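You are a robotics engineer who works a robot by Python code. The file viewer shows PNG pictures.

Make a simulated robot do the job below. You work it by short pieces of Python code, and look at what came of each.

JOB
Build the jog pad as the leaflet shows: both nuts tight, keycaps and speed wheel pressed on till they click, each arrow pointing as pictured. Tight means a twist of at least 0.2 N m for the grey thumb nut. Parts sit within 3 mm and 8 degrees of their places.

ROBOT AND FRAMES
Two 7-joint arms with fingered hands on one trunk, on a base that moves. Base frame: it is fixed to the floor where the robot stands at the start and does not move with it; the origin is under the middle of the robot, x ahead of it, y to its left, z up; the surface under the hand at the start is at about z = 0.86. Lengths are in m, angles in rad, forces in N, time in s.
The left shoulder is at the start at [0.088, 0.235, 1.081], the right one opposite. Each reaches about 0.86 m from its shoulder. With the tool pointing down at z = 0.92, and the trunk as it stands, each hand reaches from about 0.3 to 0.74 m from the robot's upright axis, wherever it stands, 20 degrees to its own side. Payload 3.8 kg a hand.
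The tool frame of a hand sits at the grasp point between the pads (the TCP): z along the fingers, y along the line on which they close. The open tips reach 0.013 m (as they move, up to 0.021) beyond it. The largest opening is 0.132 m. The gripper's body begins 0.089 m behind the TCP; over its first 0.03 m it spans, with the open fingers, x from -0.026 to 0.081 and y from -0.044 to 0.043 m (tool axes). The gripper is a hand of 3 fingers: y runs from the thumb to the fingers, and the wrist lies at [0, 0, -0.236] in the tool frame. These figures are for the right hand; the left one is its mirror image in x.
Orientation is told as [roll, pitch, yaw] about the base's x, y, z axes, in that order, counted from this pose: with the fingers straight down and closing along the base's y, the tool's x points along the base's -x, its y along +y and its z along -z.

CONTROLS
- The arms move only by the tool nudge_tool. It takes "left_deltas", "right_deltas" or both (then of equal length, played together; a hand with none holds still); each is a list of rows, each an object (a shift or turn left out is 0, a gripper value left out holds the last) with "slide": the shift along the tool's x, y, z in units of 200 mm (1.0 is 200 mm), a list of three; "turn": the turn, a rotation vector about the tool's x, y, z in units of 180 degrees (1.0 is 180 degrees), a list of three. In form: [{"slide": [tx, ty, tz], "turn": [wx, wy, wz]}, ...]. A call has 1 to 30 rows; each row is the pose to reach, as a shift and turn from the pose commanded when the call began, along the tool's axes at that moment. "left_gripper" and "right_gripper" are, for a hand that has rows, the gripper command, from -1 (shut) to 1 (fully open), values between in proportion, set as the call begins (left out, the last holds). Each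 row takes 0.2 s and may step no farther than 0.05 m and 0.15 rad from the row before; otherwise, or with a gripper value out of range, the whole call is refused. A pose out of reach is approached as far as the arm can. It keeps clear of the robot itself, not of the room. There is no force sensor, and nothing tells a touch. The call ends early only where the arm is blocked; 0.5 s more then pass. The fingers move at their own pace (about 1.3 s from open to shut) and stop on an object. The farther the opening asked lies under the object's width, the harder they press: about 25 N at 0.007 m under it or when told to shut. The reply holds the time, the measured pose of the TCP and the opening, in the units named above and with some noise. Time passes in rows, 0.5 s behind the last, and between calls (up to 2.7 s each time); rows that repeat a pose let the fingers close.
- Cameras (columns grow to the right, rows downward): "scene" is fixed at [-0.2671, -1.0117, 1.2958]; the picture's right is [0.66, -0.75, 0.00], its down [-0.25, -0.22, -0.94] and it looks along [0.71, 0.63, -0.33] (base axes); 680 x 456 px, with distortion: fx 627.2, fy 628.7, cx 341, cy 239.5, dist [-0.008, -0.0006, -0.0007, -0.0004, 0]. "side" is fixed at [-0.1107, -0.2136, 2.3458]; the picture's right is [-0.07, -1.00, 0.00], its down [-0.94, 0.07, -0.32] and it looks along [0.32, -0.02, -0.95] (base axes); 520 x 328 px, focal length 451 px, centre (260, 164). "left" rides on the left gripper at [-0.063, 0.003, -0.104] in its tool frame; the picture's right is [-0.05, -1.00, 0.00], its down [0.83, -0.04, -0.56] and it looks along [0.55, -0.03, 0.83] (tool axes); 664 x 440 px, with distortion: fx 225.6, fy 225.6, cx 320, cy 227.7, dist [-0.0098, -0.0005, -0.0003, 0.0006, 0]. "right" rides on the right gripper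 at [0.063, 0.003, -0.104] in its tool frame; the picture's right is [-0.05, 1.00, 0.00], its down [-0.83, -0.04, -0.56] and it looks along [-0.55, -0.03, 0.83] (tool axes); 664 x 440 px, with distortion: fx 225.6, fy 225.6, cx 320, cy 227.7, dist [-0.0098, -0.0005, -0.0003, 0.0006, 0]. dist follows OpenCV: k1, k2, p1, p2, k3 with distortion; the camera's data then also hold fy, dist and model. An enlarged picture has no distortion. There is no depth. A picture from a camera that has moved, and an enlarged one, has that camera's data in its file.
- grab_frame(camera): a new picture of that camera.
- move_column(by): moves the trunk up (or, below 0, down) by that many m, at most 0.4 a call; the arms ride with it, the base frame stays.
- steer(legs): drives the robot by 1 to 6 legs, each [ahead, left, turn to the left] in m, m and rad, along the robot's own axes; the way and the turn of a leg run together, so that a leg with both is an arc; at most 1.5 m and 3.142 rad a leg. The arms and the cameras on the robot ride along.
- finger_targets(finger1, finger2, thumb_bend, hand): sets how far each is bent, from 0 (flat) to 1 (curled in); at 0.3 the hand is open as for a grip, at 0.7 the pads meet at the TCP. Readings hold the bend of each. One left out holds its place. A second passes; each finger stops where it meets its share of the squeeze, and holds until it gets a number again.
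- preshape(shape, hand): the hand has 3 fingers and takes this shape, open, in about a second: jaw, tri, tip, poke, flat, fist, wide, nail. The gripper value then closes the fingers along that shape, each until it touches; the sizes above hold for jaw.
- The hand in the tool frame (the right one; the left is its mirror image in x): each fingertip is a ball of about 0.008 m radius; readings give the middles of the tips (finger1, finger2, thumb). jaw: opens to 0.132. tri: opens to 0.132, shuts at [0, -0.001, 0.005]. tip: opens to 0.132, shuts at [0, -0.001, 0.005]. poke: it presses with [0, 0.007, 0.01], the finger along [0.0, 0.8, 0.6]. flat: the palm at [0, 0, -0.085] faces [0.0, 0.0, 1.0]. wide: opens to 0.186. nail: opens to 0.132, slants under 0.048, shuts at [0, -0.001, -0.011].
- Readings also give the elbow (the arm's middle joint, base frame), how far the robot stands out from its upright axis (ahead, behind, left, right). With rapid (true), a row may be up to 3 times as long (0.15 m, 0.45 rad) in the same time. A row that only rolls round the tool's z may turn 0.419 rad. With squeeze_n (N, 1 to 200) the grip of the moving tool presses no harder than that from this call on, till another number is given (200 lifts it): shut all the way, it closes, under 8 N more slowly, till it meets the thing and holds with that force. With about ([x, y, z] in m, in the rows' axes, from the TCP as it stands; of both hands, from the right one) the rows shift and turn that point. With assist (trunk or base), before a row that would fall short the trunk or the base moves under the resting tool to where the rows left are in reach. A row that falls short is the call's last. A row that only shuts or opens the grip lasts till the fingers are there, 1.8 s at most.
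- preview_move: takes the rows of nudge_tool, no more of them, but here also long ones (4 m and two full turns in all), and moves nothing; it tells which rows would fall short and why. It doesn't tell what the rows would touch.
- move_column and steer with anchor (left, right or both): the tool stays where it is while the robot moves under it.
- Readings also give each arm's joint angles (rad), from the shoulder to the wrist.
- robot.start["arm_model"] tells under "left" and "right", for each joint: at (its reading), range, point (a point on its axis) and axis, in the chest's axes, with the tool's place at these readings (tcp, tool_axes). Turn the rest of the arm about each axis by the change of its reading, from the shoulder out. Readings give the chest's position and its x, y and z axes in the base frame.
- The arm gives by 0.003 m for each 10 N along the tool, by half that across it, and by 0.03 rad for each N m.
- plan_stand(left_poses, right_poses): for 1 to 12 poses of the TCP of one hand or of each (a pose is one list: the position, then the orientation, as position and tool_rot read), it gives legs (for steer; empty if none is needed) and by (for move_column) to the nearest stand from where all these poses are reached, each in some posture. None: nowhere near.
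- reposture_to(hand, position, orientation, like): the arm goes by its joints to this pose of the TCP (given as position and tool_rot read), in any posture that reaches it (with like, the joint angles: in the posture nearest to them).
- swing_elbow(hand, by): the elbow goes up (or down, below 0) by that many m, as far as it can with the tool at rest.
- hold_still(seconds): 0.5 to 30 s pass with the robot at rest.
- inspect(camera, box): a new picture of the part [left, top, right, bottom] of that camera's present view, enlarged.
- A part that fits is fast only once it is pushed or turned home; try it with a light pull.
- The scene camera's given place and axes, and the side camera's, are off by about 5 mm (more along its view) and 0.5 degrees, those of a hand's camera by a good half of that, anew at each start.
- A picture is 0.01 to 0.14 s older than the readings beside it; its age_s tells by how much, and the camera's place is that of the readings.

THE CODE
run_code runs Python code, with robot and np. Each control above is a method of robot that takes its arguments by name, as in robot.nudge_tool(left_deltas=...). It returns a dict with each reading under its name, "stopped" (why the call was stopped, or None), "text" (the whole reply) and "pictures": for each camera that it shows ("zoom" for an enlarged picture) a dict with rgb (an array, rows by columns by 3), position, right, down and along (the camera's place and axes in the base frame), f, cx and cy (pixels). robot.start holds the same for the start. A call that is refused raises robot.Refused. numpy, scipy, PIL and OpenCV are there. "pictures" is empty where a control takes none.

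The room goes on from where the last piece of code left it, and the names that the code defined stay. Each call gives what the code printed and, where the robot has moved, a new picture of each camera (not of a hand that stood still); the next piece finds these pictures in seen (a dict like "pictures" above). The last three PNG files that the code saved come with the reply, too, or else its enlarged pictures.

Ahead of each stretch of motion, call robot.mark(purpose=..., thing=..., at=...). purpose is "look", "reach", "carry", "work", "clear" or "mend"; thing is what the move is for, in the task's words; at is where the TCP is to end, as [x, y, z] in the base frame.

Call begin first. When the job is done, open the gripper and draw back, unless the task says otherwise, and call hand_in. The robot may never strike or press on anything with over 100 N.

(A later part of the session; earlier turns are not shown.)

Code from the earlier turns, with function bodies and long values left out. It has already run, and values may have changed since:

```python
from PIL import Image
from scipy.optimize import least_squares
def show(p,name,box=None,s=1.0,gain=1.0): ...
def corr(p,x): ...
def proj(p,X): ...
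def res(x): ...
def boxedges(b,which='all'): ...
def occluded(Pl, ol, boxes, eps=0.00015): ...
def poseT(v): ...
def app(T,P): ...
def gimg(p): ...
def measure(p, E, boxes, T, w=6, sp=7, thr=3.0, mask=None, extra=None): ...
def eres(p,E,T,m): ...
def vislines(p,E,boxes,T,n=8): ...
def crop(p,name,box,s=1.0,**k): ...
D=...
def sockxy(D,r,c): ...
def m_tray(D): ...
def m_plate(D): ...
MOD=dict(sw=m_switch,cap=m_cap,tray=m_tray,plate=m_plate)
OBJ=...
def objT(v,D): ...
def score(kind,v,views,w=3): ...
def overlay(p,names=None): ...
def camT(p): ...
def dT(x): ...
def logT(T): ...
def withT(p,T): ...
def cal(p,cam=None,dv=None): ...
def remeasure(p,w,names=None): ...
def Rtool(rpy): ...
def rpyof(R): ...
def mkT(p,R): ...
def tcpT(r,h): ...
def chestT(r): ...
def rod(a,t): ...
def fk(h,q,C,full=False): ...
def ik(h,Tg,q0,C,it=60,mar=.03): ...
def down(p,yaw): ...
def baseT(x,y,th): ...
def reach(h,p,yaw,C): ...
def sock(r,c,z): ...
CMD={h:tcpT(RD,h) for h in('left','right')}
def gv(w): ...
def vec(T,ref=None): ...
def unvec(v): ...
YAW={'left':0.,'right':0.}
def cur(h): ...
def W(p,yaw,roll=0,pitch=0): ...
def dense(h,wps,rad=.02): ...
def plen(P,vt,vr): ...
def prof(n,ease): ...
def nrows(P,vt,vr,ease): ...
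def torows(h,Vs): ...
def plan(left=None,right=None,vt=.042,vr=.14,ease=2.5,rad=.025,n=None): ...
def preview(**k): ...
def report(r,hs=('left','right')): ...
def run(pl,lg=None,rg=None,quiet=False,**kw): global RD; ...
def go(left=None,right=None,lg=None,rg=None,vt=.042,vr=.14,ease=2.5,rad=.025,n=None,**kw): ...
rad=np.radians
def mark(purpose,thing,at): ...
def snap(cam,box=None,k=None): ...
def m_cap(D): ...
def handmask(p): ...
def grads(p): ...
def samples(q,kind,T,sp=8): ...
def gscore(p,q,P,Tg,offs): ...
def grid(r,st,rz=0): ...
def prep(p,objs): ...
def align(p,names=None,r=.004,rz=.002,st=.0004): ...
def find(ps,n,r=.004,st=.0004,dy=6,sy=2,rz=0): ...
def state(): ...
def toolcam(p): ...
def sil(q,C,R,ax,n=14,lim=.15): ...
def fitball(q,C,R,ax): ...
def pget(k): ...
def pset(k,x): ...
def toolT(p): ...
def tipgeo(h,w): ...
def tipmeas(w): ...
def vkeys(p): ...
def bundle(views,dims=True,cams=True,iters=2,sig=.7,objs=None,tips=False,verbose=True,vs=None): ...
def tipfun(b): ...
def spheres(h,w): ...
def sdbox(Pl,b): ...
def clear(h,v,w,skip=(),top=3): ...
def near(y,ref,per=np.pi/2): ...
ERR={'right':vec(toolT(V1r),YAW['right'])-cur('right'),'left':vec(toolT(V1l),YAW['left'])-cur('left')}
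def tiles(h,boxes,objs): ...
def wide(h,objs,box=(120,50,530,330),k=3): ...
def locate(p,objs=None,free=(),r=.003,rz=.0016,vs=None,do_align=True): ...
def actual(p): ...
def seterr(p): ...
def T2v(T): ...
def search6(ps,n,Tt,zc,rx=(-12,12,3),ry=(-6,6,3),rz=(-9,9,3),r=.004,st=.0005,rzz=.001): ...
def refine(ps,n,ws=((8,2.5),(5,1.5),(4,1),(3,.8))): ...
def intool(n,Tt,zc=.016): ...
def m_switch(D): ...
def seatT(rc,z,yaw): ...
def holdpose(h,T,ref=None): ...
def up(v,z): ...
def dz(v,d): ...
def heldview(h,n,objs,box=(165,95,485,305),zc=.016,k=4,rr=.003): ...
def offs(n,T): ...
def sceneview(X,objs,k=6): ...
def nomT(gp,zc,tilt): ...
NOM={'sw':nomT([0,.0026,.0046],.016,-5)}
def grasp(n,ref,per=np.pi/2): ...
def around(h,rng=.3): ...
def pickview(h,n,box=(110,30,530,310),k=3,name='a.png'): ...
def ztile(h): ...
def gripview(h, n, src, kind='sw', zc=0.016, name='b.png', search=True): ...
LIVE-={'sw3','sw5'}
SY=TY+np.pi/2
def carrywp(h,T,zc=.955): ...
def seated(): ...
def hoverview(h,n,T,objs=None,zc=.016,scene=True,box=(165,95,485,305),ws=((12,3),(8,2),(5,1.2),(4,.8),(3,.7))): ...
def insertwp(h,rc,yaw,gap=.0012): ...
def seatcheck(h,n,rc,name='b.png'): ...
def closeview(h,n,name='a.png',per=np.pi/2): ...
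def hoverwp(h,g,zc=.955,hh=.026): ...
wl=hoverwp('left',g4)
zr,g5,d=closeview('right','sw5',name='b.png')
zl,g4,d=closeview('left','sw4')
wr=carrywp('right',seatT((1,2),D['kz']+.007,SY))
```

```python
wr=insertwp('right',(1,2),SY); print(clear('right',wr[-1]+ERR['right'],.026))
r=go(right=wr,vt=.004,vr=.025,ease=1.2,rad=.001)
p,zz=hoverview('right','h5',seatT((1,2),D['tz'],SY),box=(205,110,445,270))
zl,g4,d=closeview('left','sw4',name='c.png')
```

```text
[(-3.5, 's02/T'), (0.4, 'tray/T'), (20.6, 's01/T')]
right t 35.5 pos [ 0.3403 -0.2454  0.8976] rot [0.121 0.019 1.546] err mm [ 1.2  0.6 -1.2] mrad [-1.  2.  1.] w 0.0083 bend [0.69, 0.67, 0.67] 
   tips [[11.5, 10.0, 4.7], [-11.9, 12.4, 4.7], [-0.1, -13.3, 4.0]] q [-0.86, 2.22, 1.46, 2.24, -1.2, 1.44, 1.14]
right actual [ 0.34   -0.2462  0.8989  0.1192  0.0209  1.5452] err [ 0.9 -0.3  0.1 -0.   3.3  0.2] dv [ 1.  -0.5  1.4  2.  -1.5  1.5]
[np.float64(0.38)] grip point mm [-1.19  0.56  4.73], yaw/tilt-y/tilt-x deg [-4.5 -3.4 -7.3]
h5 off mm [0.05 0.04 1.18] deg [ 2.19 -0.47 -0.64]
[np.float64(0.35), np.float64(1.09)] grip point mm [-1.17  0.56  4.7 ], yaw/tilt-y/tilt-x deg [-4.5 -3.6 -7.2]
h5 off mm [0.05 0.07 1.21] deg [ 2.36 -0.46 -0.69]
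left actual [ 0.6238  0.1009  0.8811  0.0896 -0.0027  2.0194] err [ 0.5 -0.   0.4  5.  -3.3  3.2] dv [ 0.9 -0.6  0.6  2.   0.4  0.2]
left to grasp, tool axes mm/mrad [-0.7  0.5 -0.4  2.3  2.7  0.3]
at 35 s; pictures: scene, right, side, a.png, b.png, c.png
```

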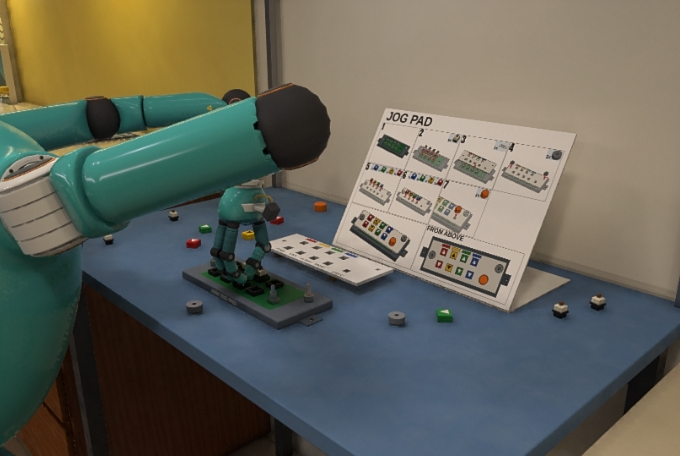

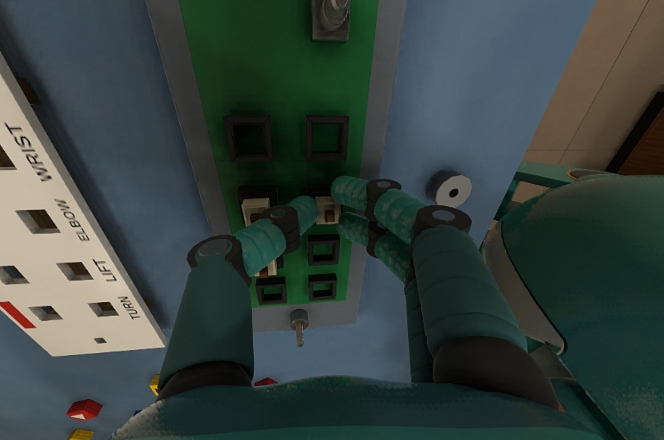

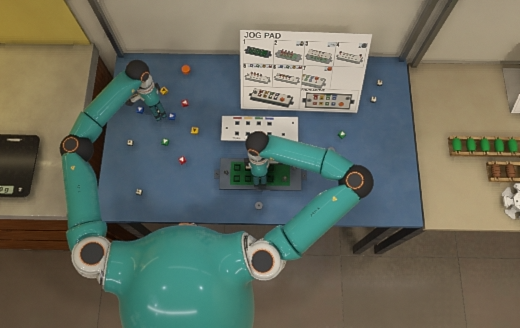

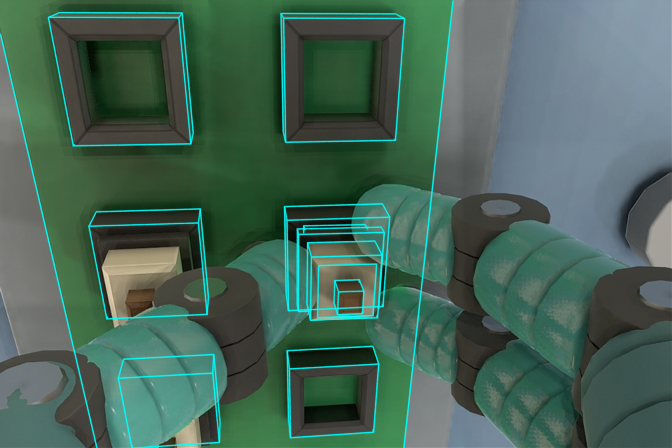

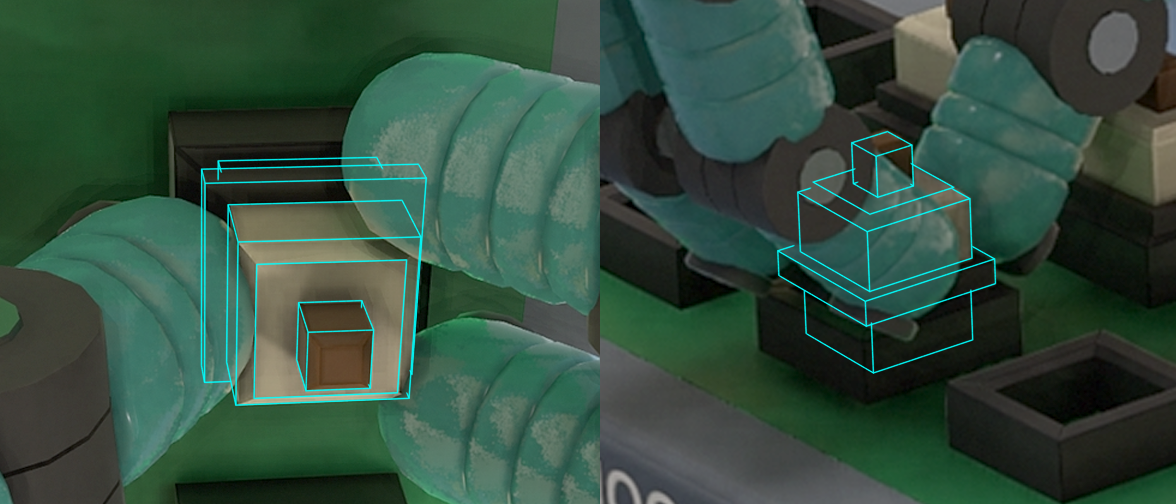

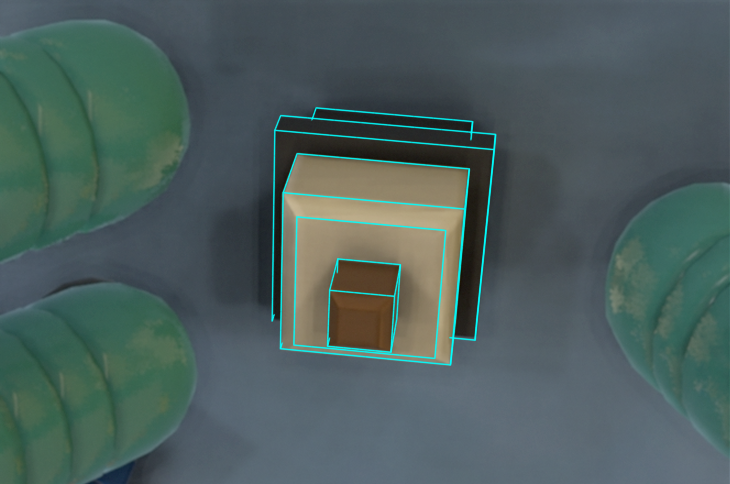

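```python
for w in(.015,.017,.019): print(w,clear('right',actual(p),w))
NOM['sw']=nomT([0,.0012,.0046],.016,-5.5)
mark('clear','switch',cur('right'))
a=cur('left')+np.r_[CMD['left'][:3,:3]@[-.0005,0,0],0,0,0]
r=go(right=[cur('right')],left=[a],rg=.017,lg=.008,n=4,squeeze_n=8)
seatcheck('right','h5',(1,2),name='a.png')
LIVE.discard('sw4')
zl=gripview('left','h4',NOM['sw'],name='b.png')
```

```text
0.015 [(-0.1, 's02/T'), (0.7, 'tray/T'), (21.5, 'table')]
0.017 [(-0.8, 's02/T'), (1.3, 'tray/T'), (21.4, 'table')]
0.019 [(-1.4, 's02/T'), (1.9, 'tray/T'), (21.3, 'table')]
left t 37.0 pos [0.6255 0.1009 0.8819] rot [0.09  0.003 2.018] err mm [ 2.4 -0.5  1.3] mrad [-5.  4.  2.] w 0.0114 bend [0.67, 0.68, 0.67] 
   tips [[-11.8, 13.4, 4.7], [11.6, 11.4, 5.2], [-0.3, -12.8, 3.0]] q [1.99, 0.7, -1.25, 1.02, -1.48, 1.66, 1.21]
right t 37.0 pos [ 0.3394 -0.2459  0.8981] rot [0.121 0.019 1.546] err mm [ 0.3  0.1 -0.7] mrad [-1.  2.  1.] w 0.0162 bend [0.65, 0.64, 0.65] 
   tips [[12.0, 16.1, 5.1], [-12.2, 16.9, 5.3], [0.2, -18.5, 3.6]] q [-0.86, 2.22, 1.46, 2.24, -1.2, 1.44, 1.14]
right actual [ 0.3394 -0.2468  0.8986  0.1219  0.0207  1.5448] err [ 0.3 -0.8 -0.2  2.7  3.1 -0.2] dv [ 0.9  1.1  0.  -0.6  0.2  0.4]
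[np.float64(0.59)]
h5 off mm [-0.22 -0.06 -0.6 ] deg [-0.7  -0.    0.04]
left h4 [np.float64(0.4)] grip point mm [-1.46  1.1   4.23], yaw/tilt-y/tilt-x deg [-4.1 -0.2 -6.3]
at 37 s; pictures: scene, right, left, side, a.png, b.png
```

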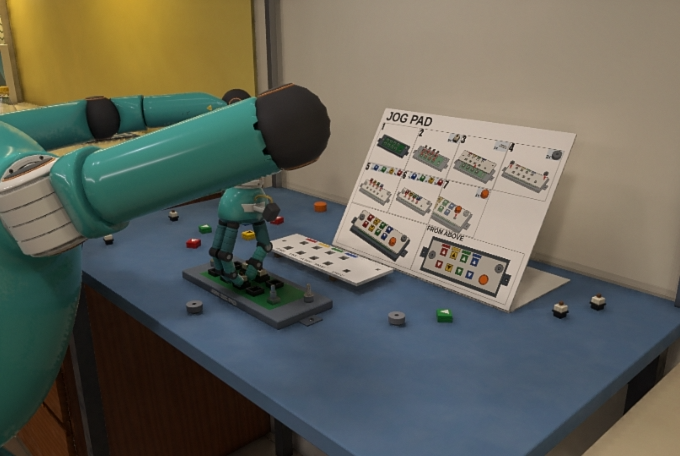

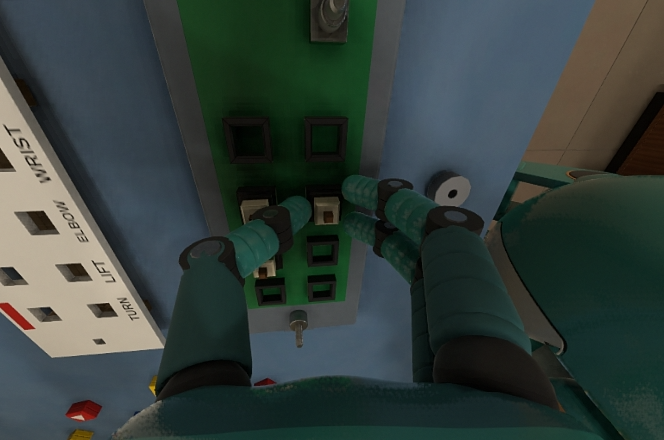

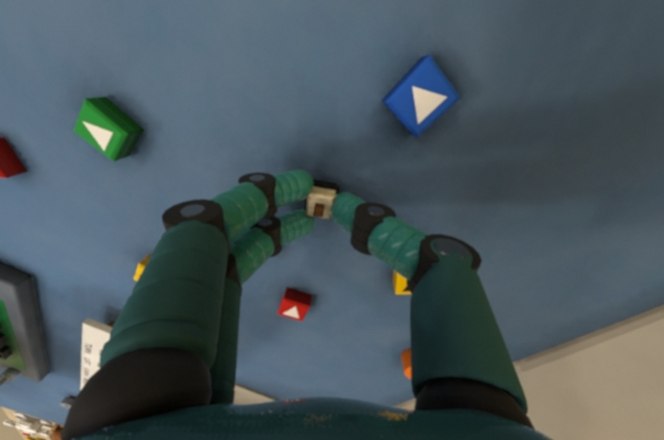

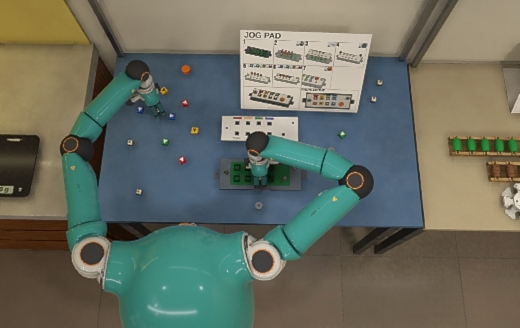

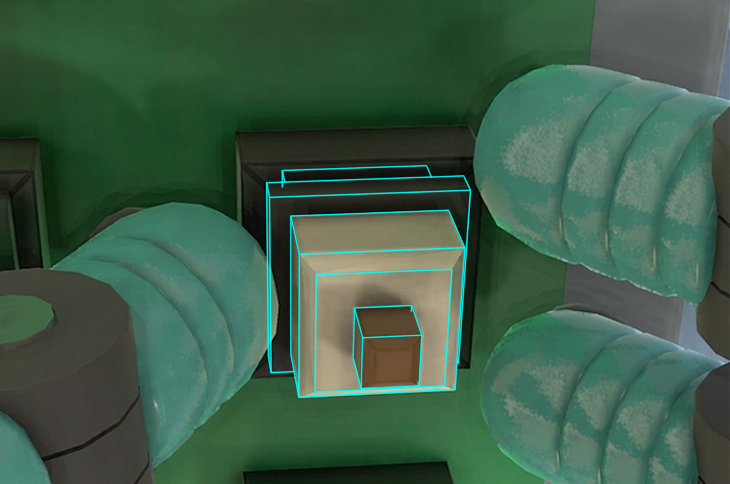

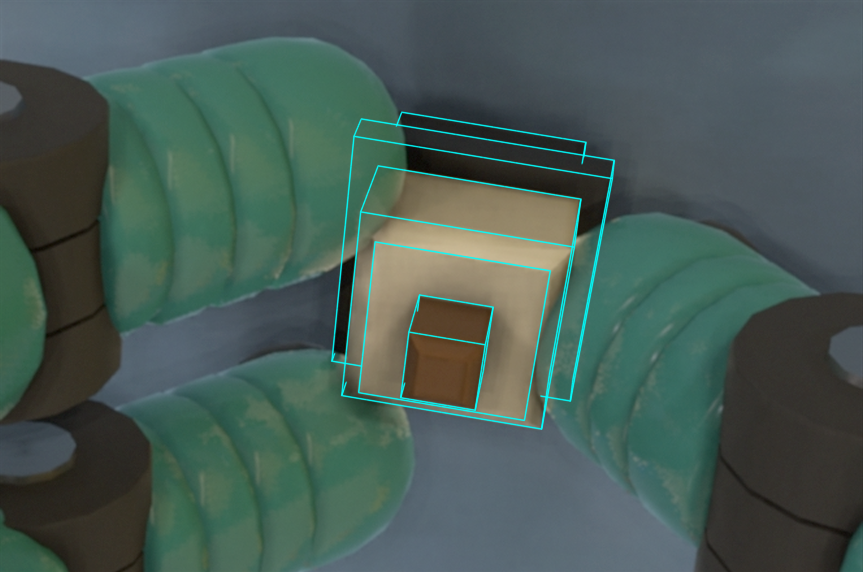

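```python
wl=carrywp('left',seatT((1,1),D['kz']+.007,SY))
c=cur('right'); PARKR=W([.39,-.47,.975],rad(74))
wr=[up(c,.97),PARKR]
pl=plan(left=wl,right=wr,ease=3.5,rad=.035)
pr_=plan(right=wr,ease=2.5,rad=.035)['right']; n=len(pl['left']); pl['right']=np.vstack([pr_,np.tile(pr_[-1],(n-len(pr_),1))])
print(robot.preview_move(**{h+'_deltas':torows(h,V) for h,V in pl.items()})['text'])
print([round(np.linalg.norm(a[:3]-b[:3]),2) for a,b in zip(pl['left'],pl['right'])])
```

```text
every row is in reach
left fingertips at the last pose, as now bent (base frame): [[0.332, -0.196, 0.908], [0.333, -0.22, 0.908], [0.358, -0.208, 0.908]]
right fingertips at the last pose, as now bent (base frame): [[0.372, -0.477, 0.969], [0.378, -0.454, 0.968], [0.408, -0.475, 0.97]]
[np.float64(0.45), np.float64(0.45), np.float64(0.46), np.float64(0.45), np.float64(0.45), np.float64(0.44), np.float64(0.44), np.float64(0.43), np.float64(0.4), np.float64(0.37), np.float64(0.34), np.float64(0.31), np.float64(0.28), np.float64(0.27), np.float64(0.27), np.float64(0.27)]
at 37 s; pictures: scene, side
```

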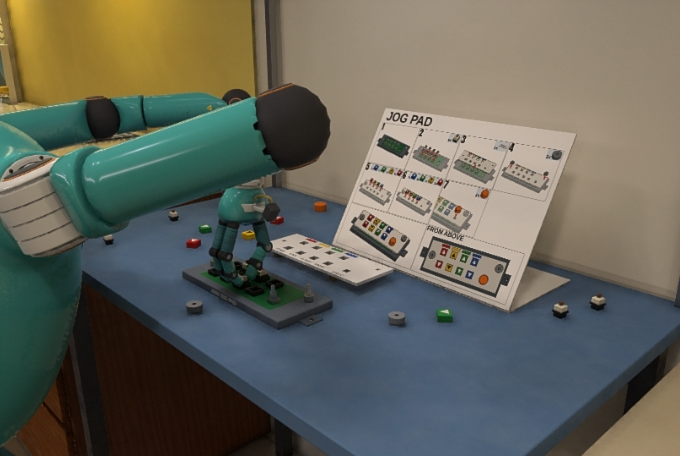

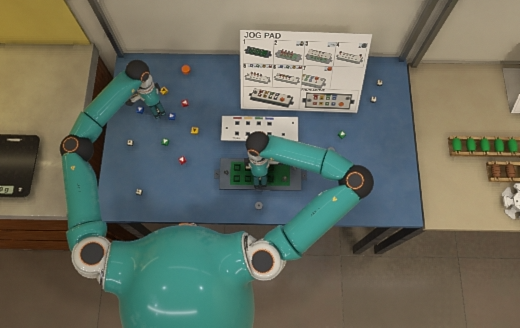

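```python
mark('carry','switch',wl[-1])
r=run(pl)
p,zz=hoverview('left','h4',seatT((1,1),D['kz'],SY))
```

```text
left t 40.7 pos [ 0.3462 -0.2067  0.911 ] rot [0.112 0.002 1.556] err mm [ 2.2  1.5 -1. ] mrad [2. 2. 6.] w 0.0112 bend [0.67, 0.68, 0.67] 
   tips [[-11.8, 13.4, 4.7], [11.6, 11.4, 5.2], [-0.3, -12.8, 3.0]] q [2.22, 0.11, -1.23, 1.31, -1.37, 1.63, 1.67]
right t 40.7 pos [ 0.3916 -0.4702  0.974 ] rot [ 0.    -0.002  1.29 ] err mm [ 1.6 -0.2 -1. ] mrad [ 2. -1. -2.] w 0.0162 bend [0.65, 0.64, 0.65] 
   tips [[12.0, 16.1, 5.1], [-12.2, 16.9, 5.3], [0.2, -18.5, 3.6]] q [-0.68, 1.82, 1.35, 1.8, -1.28, 1.71, 0.64]
left actual [ 0.3455 -0.2094  0.9127  0.1107  0.002   1.5561] err [ 1.5 -1.3  0.7  0.3 -1.5  6.1] dv [ 0.3  0.7  1.5 -1.5  0.5 -1.3]
[np.float64(0.53)] grip point mm [-1.52  1.    3.84], yaw/tilt-y/tilt-x deg [-4.  -0.6 -6.8]
h4 off mm [ 1.79 -1.1   8.09] deg [ 0.45 -0.47  0.43]
[np.float64(0.47), np.float64(1.14)] grip point mm [-1.37  1.    4.16], yaw/tilt-y/tilt-x deg [-4.1 -0.7 -6.8]
h4 off mm [ 1.76 -1.22  7.77] deg [ 0.54 -0.49  0.34]
at 41 s; pictures: scene, right, left, side, a.png, b.png
```

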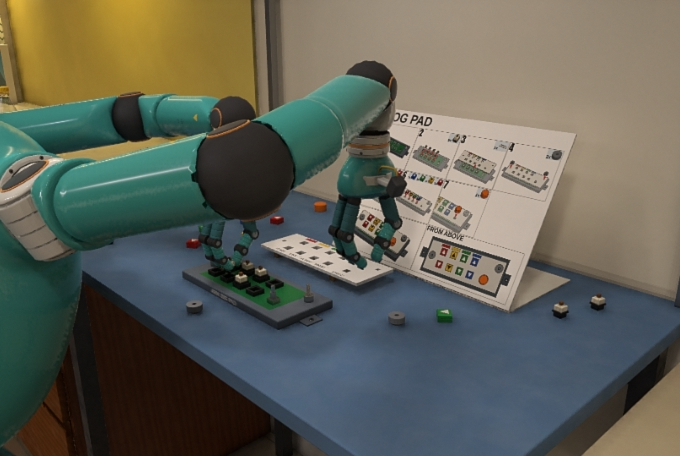

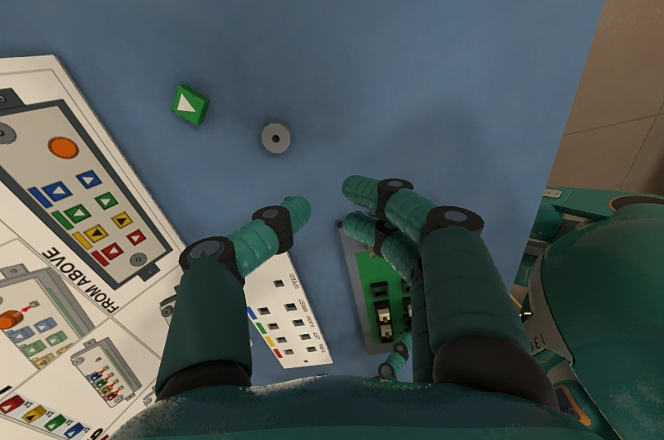

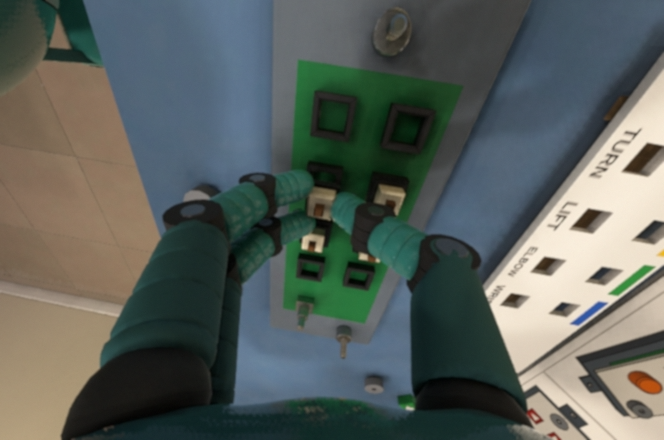

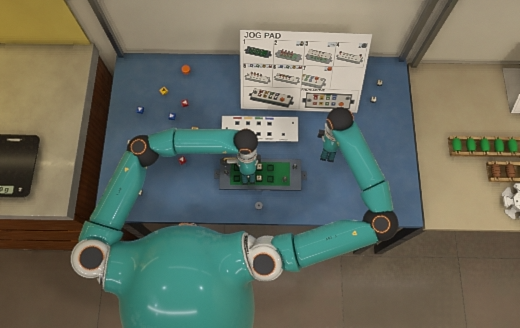

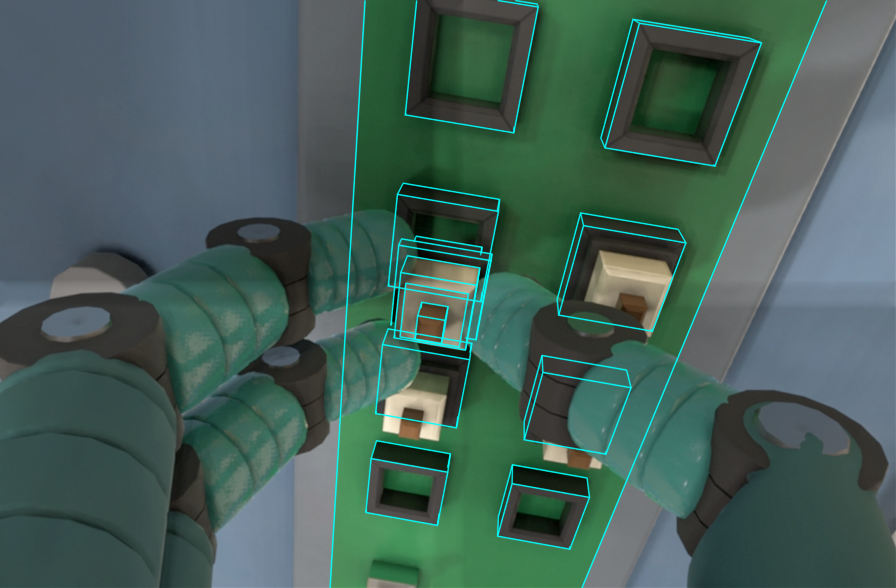

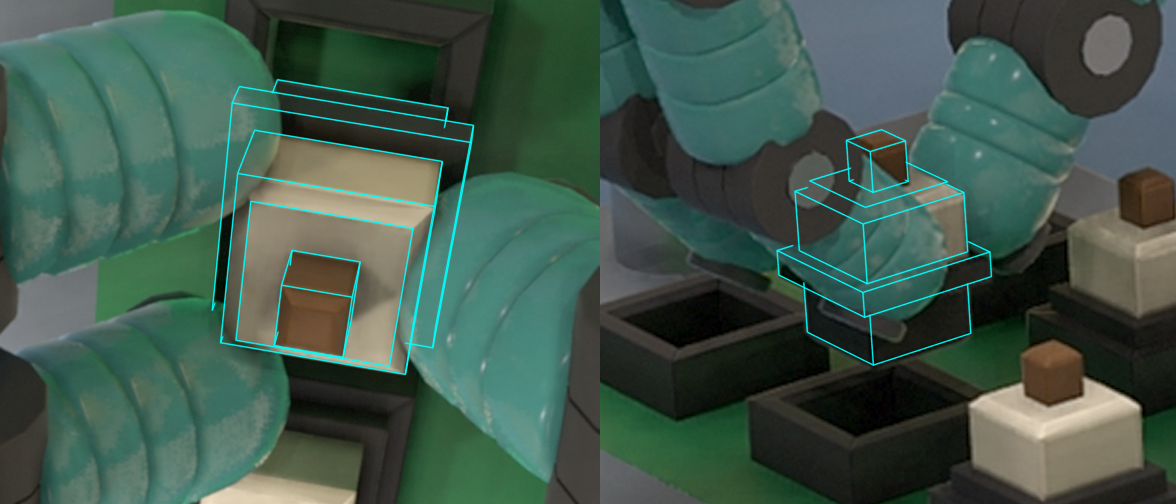

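```python
def insert_release(h,n,rc,yaw,gap=.0018,w=.017):
    wp=insertwp(h,rc,yaw,gap); g=dict(left='lg',right='rg')[h]
    go(**{h:wp},vt=.004,vr=.025,ease=1.2,rad=.001)
    T=seatT(rc,D['tz'],yaw); p,zz=hoverview(h,n,T,box=(205,110,445,270),scene=False)
    e=logT(np.linalg.inv(T)@objT(OBJ[n][1],D))
    if e[2]>.004 or np.linalg.norm(e[:2])>.0013: print('NOT IN'); return False
    mark('clear','switch',cur(h)); go(**{h:[cur(h)],g:w},n=1)
    seatcheck(h,n,rc,name='b.png'); e=logT(np.linalg.inv(T)@objT(OBJ[n][1],D))
    return e[2]<.001
def liftwp(h,g,zc=.955,hh=.026): return hoverwp(h,g,zc,hh)
def reachfor(h,n,ref,w=.034,thing='switch',zc=.955,per=np.pi/2,first=.022):
    # lift clear, then open on the way to the next part
    g=grasp(n,ref,per); print(n,'clear',clear(h,g,w)); k=dict(left='lg',right='rg')[h]
    pl=plan(**{h:hoverwp(h,g,zc)},ease=3.5,rad=.035); V=pl[h]; i=int(np.argmax(V[:,2]>cur(h)[2]+first))+1
    mark('reach',thing,g); return g,V,i
ok=insert_release('left','h4',(1,1),SY,gap=.0022); print(ok)
if ok:
    g,V,i=reachfor('left','sw2',rad(85))
    # the fingers widen only a little at first, as the hand is already rising
    r=run({'left':V[:i]},quiet=True) if False else None
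    print(i,V[:4])
```

```text
left t 41.9 pos [ 0.3431 -0.2054  0.8995] rot [0.114 0.008 1.547] err mm [0.7 1.4 0.9] mrad [ 5. -5.  3.] w 0.0109 bend [0.68, 0.69, 0.67] 
   tips [[-11.7, 11.9, 3.6], [11.6, 11.4, 5.2], [-0.3, -12.8, 3.0]] q [2.19, 0.11, -1.24, 1.33, -1.39, 1.61, 1.68]
left actual [ 0.3432 -0.2078  0.8993  0.1154  0.0076  1.5491] err [ 0.8 -1.1  0.7 -3.5 -5.6  4.9] dv [ 1.   0.3  1.4 -0.5  1.4  0.4]
[np.float64(0.68)] grip point mm [-1.45  0.75  4.06], yaw/tilt-y/tilt-x deg [-6.1 -1.  -2.4]
h4 off mm [-1.67  0.49  2.28] deg [ 0.55  4.22 -2.11]
NOT IN
False
at 42 s; pictures: scene, left, side, a.png, b.png
```

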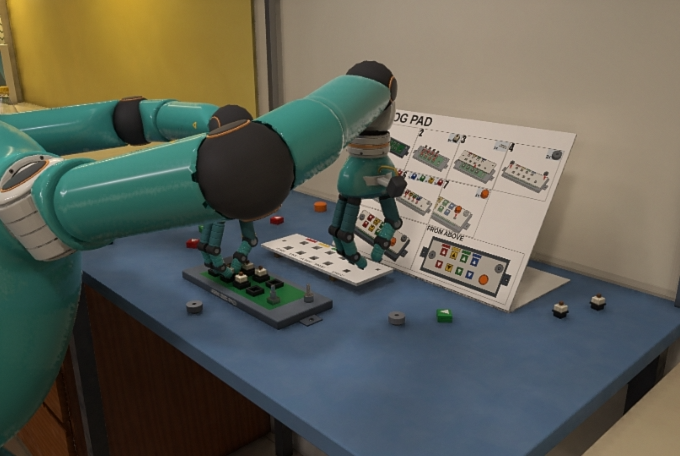

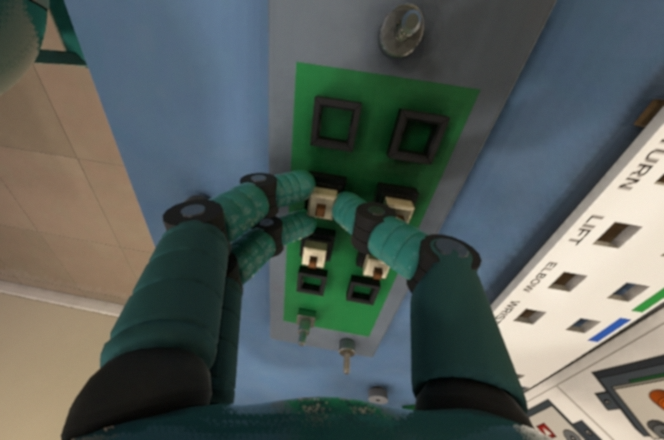

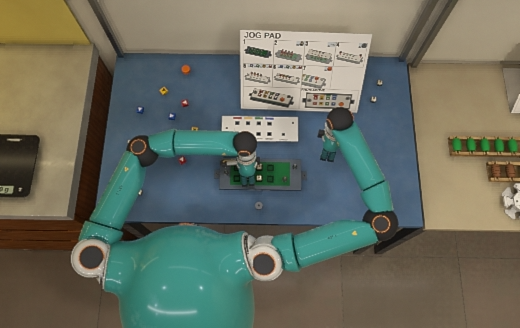

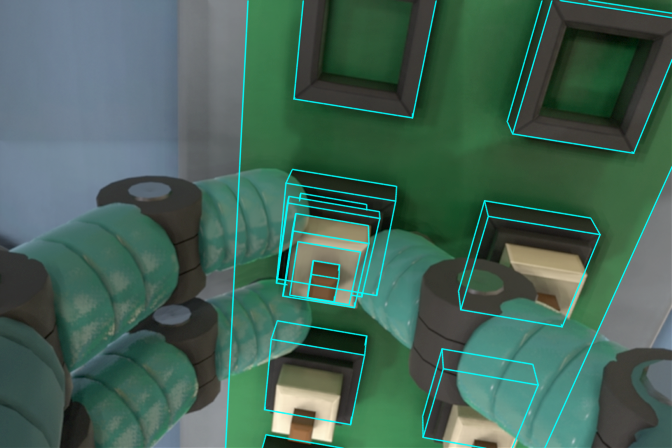

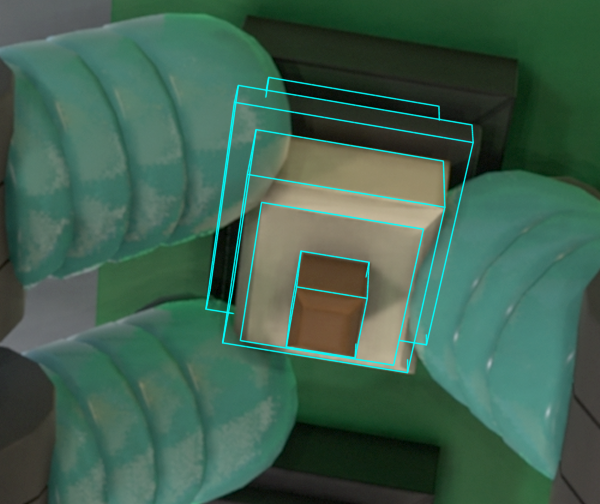

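```python
T=seatT((1,1),D['tz'],SY)
p=wide('left',['tray'],box=(205,110,445,270),k=4); locate(p)
zz=snap('left',ztile('left')); prep(zz,['h4']); zz['dv']=p['dv'].copy(); zz['sig']=2
zs=sceneview(T[:3,3]+[0,0,.015],['h4'])
OBJ['h4'][1]=T2v(seatT((1,1),D['tz']+.0022,SY)); print(search6([zz],'h4',toolT(p),.016,rx=(-4,4,2),ry=(-2,2,2),rz=(-4,4,2),r=.001,st=.0002,rzz=0))
print(refine([zz,zs],'h4',ws=((5,1.2),(4,1),(3,.7)))); offs('h4',T)
Image.fromarray(np.hstack([crop(cal(zz),None,[80,20,580,440],s=1.2,step=0,lines=overlay(cal(zz),['h4'])),crop(cal(zs),None,[220,125,460,335],s=2.4,step=0,lines=overlay(cal(zs),['h4']))])).save('a.png')
```

```text
((np.float64(0.0), np.float64(0.0), np.float64(0.0)), array([0.    , 0.0002, 0.    ]))
(array([0.0001, 0.0001, 0.0001, 0.0078, 0.0065, 0.0053]), [np.float64(0.53), np.float64(0.55)])
h4 off mm [-0.04  0.19  1.88] deg [0.31 0.11 0.12]
at 42 s; pictures: a.png
```

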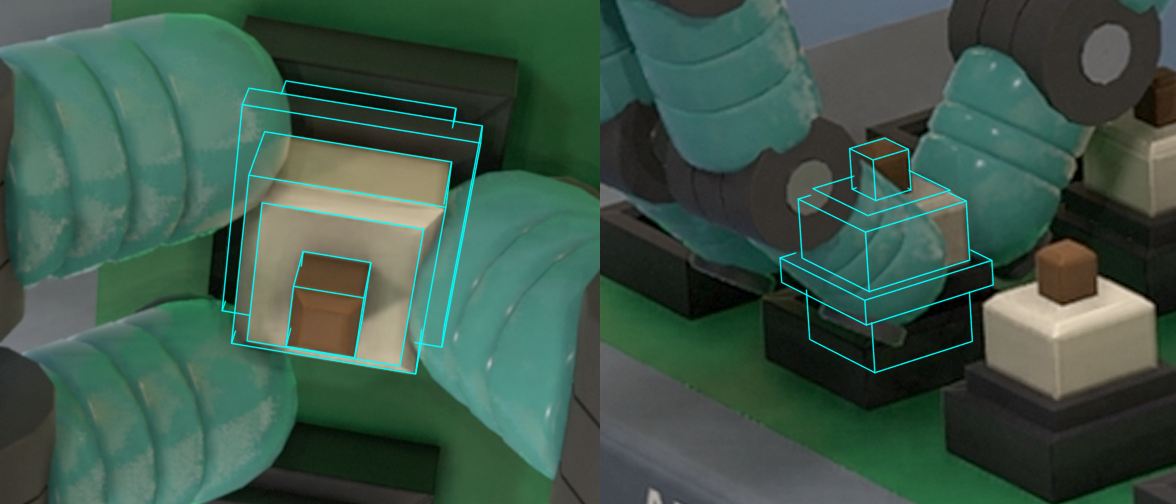

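```python
_refine=refine
def quality(ps,n):
    k,v=OBJ[n]; s=0
    for p in ps:
        q=cal(p); E,B=MOD[k](D); T=objT(v,D); m=measure(q,E,B,T,w=3,sp=5)
        if m is not None and len(m['I']): s+=(np.sqrt(np.minimum(m['g'],25))*np.exp(-.5*(eres(q,E,T,m)/(.8*p.get('sig',1)))**2)).sum()
    return s
def refine(ps,n,ws=((8,2.5),(5,1.5),(4,1),(3,.8))):
    v0=OBJ[n][1].copy(); best=None
    for i in range(max(1,len(ws)-1)):
        OBJ[n][1]=v0.copy()
        try: o=_refine(ps,n,ws[i:]+ws[-1:])
        except Exception as e: continue
        s=quality(ps,n)
        if best is None or s>best[0]: best=(s,OBJ[n][1].copy(),o)
    OBJ[n][1]=best[1]; return best[2]
mark('clear','switch',cur('left')); go(left=[cur('left')],lg=.017,n=1); seatcheck('left','h4',(1,1),name='b.png')
def reachfor(h,n,ref,thing='switch',zc=.955,per=np.pi/2,w=.034):
    g=grasp(n,ref,per); print(n,'yaw',np.degrees(g[5]).round(1),'clear',clear(h,g,w)); wp=hoverwp(h,g,zc)
    r=preview(**{h:wp})
    if 'every row' not in r['text']: return None
    mark('reach',thing,g); go(**{h:wp},ease=3.5,rad=.035); return pickview(h,n)
if logT(np.linalg.inv(T)@objT(OBJ['h4'][1],D))[2]<.001: pl_=reachfor('left','sw2',rad(85))
```

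```text
left t 43.0 pos [ 0.3438 -0.2065  0.8986] rot [0.117 0.01  1.545] err mm [1.4 0.3 0. ] mrad [ 3. -2.  1.] w 0.0159 bend [0.67, 0.67, 0.65] 
   tips [[-11.9, 13.7, 4.2], [11.6, 14.1, 4.9], [0.0, -15.8, 4.4]] q [2.19, 0.11, -1.24, 1.33, -1.39, 1.61, 1.68]
left actual [ 0.3421 -0.2078  0.8993  0.117   0.0078  1.5477] err [-0.3 -1.   0.7 -1.8 -5.4  3.5] dv [ 0.3  0.9  0.7 -0.8  0.4  0.1]
[np.float64(0.62)]
h4 off mm [0.29 0.18 0.72] deg [-0.81 -2.85  0.08]
sw2 yaw 82.7 clear [(4.0, 'table'), (8.5, 'sw2/F'), (71.3, 'bl2/T')]
{'left': 15} every row is in reach
left fingertips at the last pose, as now bent (base frame): [[0.496, 0.21, 0.905], [0.493, 0.186, 0.904], [0.525, 0.195, 0.903]]
left t 46.7 pos [0.5092 0.1957 0.9069] rot [0.099 0.002 1.449] err mm [ 0.9 -0.6 -0.6] mrad [-2.  3.  5.] w 0.0171 bend [0.65, 0.65, 0.65] 
   tips [[-12.1, 16.5, 5.1], [12.0, 16.6, 4.8], [-0.4, -16.6, 3.6]] q [1.87, 1.15, -1.15, 1.72, -1.4, 1.72, 0.88]
left actual [ 0.5085  0.1949  0.9064  0.098  -0.0002  1.4523] err [ 0.2 -1.4 -1.1  2.  -0.2  8.7] dv [ 0.9 -0.8  0.4  0.9  0.4 -0.9]
  fit sw2 (197, 204, np.float64(0.37)) align (array([ 0.001 ,  0.0006, -0.0008]), np.float64(2.1275164334697405))
  moved [-0.1 -0.   0.   0.1]
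at 47 s; pictures: scene, left, side, b.png, a.png
```

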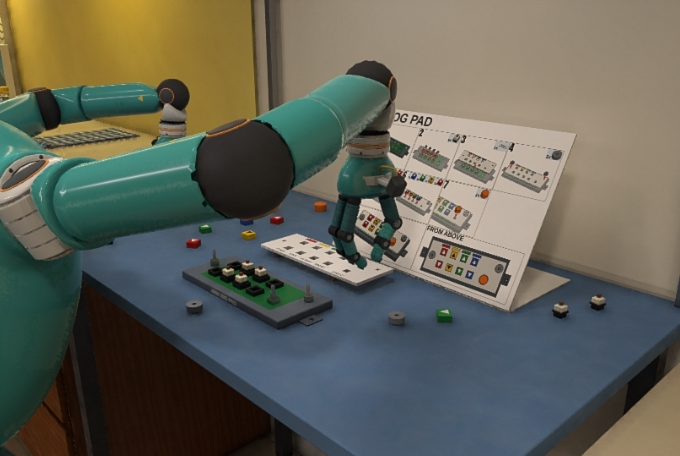

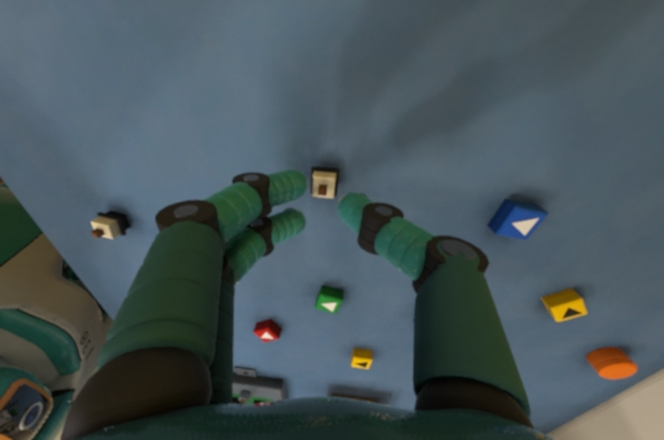

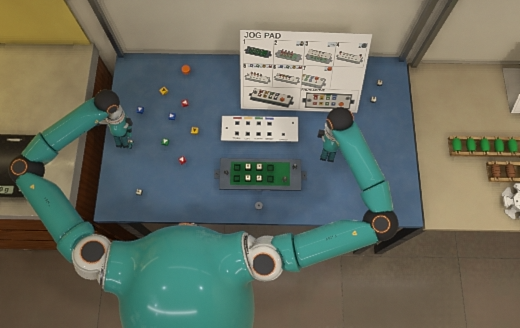

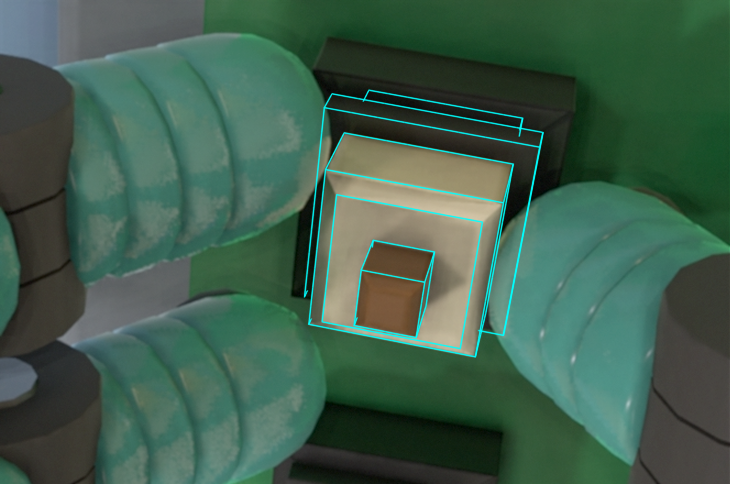

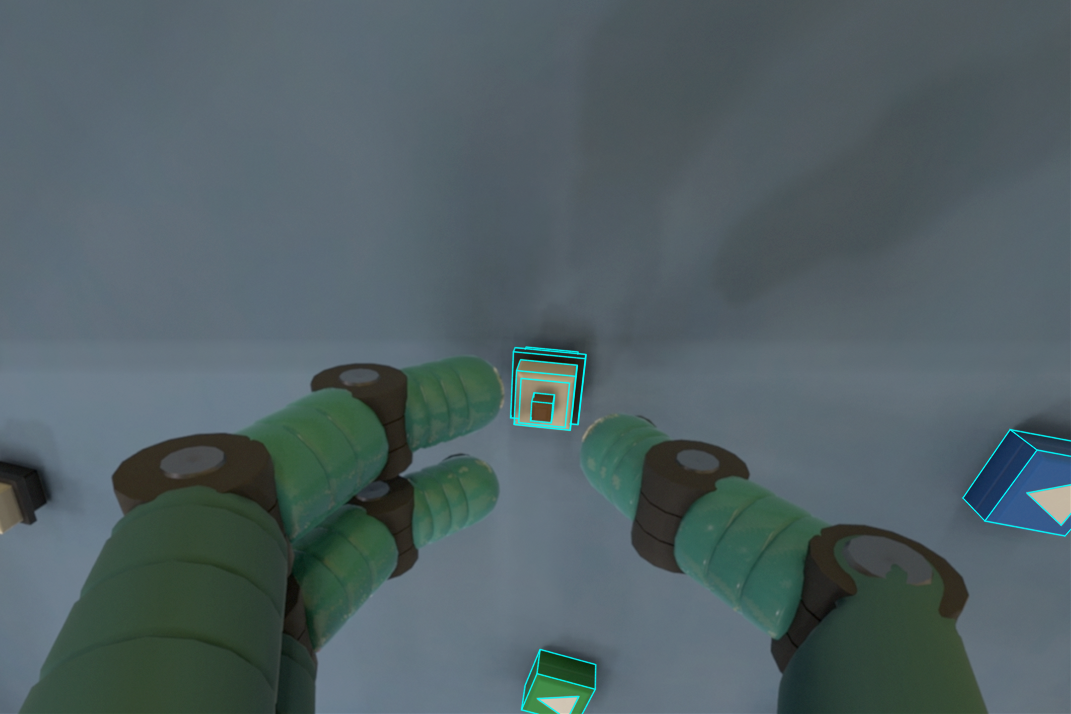

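```python
def allseats(name='c.png'):
    zs=sceneview(sock(0,1,.03)*.5+sock(1,2,.03)*.5,[]); L=[]
    for m in sorted(seated()):
        rc=(int(m[1]),int(m[2])); v=OBJ[m][1].copy(); OBJ['tmp']=['sw',np.r_[v,0,0]]; zs['objs']=['tmp']
        q=cal(zs); E,B=MOD['sw'](D); T=objT(v,D); mm=measure(q,E[12:],B,T,w=4,sp=4); rr=eres(q,E[12:],T,mm)
        x=least_squares(lambda x:eres(q,E[12:],objT(v+np.r_[q['right'][:2]*x[0],x[1],0],D),mm),[0,0],loss='cauchy',f_scale=.5,x_scale=1e-3).x
        print(m,'sideways, up mm',(x*1e3).round(2),'res',np.median(np.abs(rr)).round(2))
    crop(cal(zs),name,[0,40,680,420],s=1.8,step=0,lines=overlay(cal(zs),seated()))
allseats()
def take(h,n,hn,kind='sw',w0=.030,w1=.008,sq=8,zc=.016,per=np.pi/2,tol=.0006):
    k=dict(left='lg',right='rg')[h]; g=grasp(n,YAW[h],per)
    go(**{h:[g-ERR[h]*.7],k:w0},vt=.008,ease=2)
    zz,g,d=closeview(h,n,per=per)
    if np.abs(d[:3]).max()>.003: print('FAR OFF'); return None
    a=cur(h)
    if abs(d[0])>tol or abs(d[1])>.001 or abs(d[2])>.001:
        a=a+np.r_[CMD[h][:3,:3]@d[:3]*.85,0,0,0]; go(**{h:[a]},n=1,quiet=True)
    go(**{h:[a],k:w1},n=1,squeeze_n=sq); LIVE.discard(n)
    return gripview(h,hn,NOM[kind],kind=kind,zc=zc,name='b.png')
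zl=take('left','sw2','h2')
```

```text
s01 sideways, up mm [0.11 0.13] res 0.52
s02 sideways, up mm [-0.1  -0.01] res 0.43
s11 sideways, up mm [-0.19 -0.02] res 0.48
s12 sideways, up mm [-0.01 -0.14] res 0.48
left t 48.0 pos [0.5087 0.1969 0.8817] rot [0.097 0.001 1.441] err mm [ 0.6 -0.4 -0.6] mrad [-0.  2.  4.] w 0.03 bend [0.61, 0.61, 0.61] 
   tips [[-11.8, 23.4, 5.5], [11.9, 23.0, 4.3], [-0.6, -24.6, 3.8]] q [1.83, 1.15, -1.17, 1.73, -1.43, 1.68, 0.88]
left actual [ 0.5078  0.1961  0.8827  0.0983 -0.0003  1.4416] err [-0.3 -1.2  0.5  3.3 -0.8  4.4] dv [ 0.4  0.9 -0.2 -0.1 -0.2 -0.3]
left to grasp, tool axes mm/mrad [-0.2 -0.4  1.2  2.3  0.5 -2.1]
left t 49.9 pos [0.5079 0.1971 0.881 ] rot [0.097 0.001 1.441] err mm [-0.5 -0.4 -0.2] mrad [-0.  2.  4.] w 0.0115 bend [0.67, 0.68, 0.66] 
   tips [[-11.9, 13.3, 5.0], [12.4, 11.9, 4.5], [0.4, -13.6, 2.6]] q [1.83, 1.15, -1.17, 1.73, -1.43, 1.68, 0.87]
left h2 [np.float64(0.41)] grip point mm [-0.07  1.03  4.59], yaw/tilt-y/tilt-x deg [ 9.1  1.  -4.4]
at 50 s; pictures: scene, left, side, c.png, a.png, b.png
```

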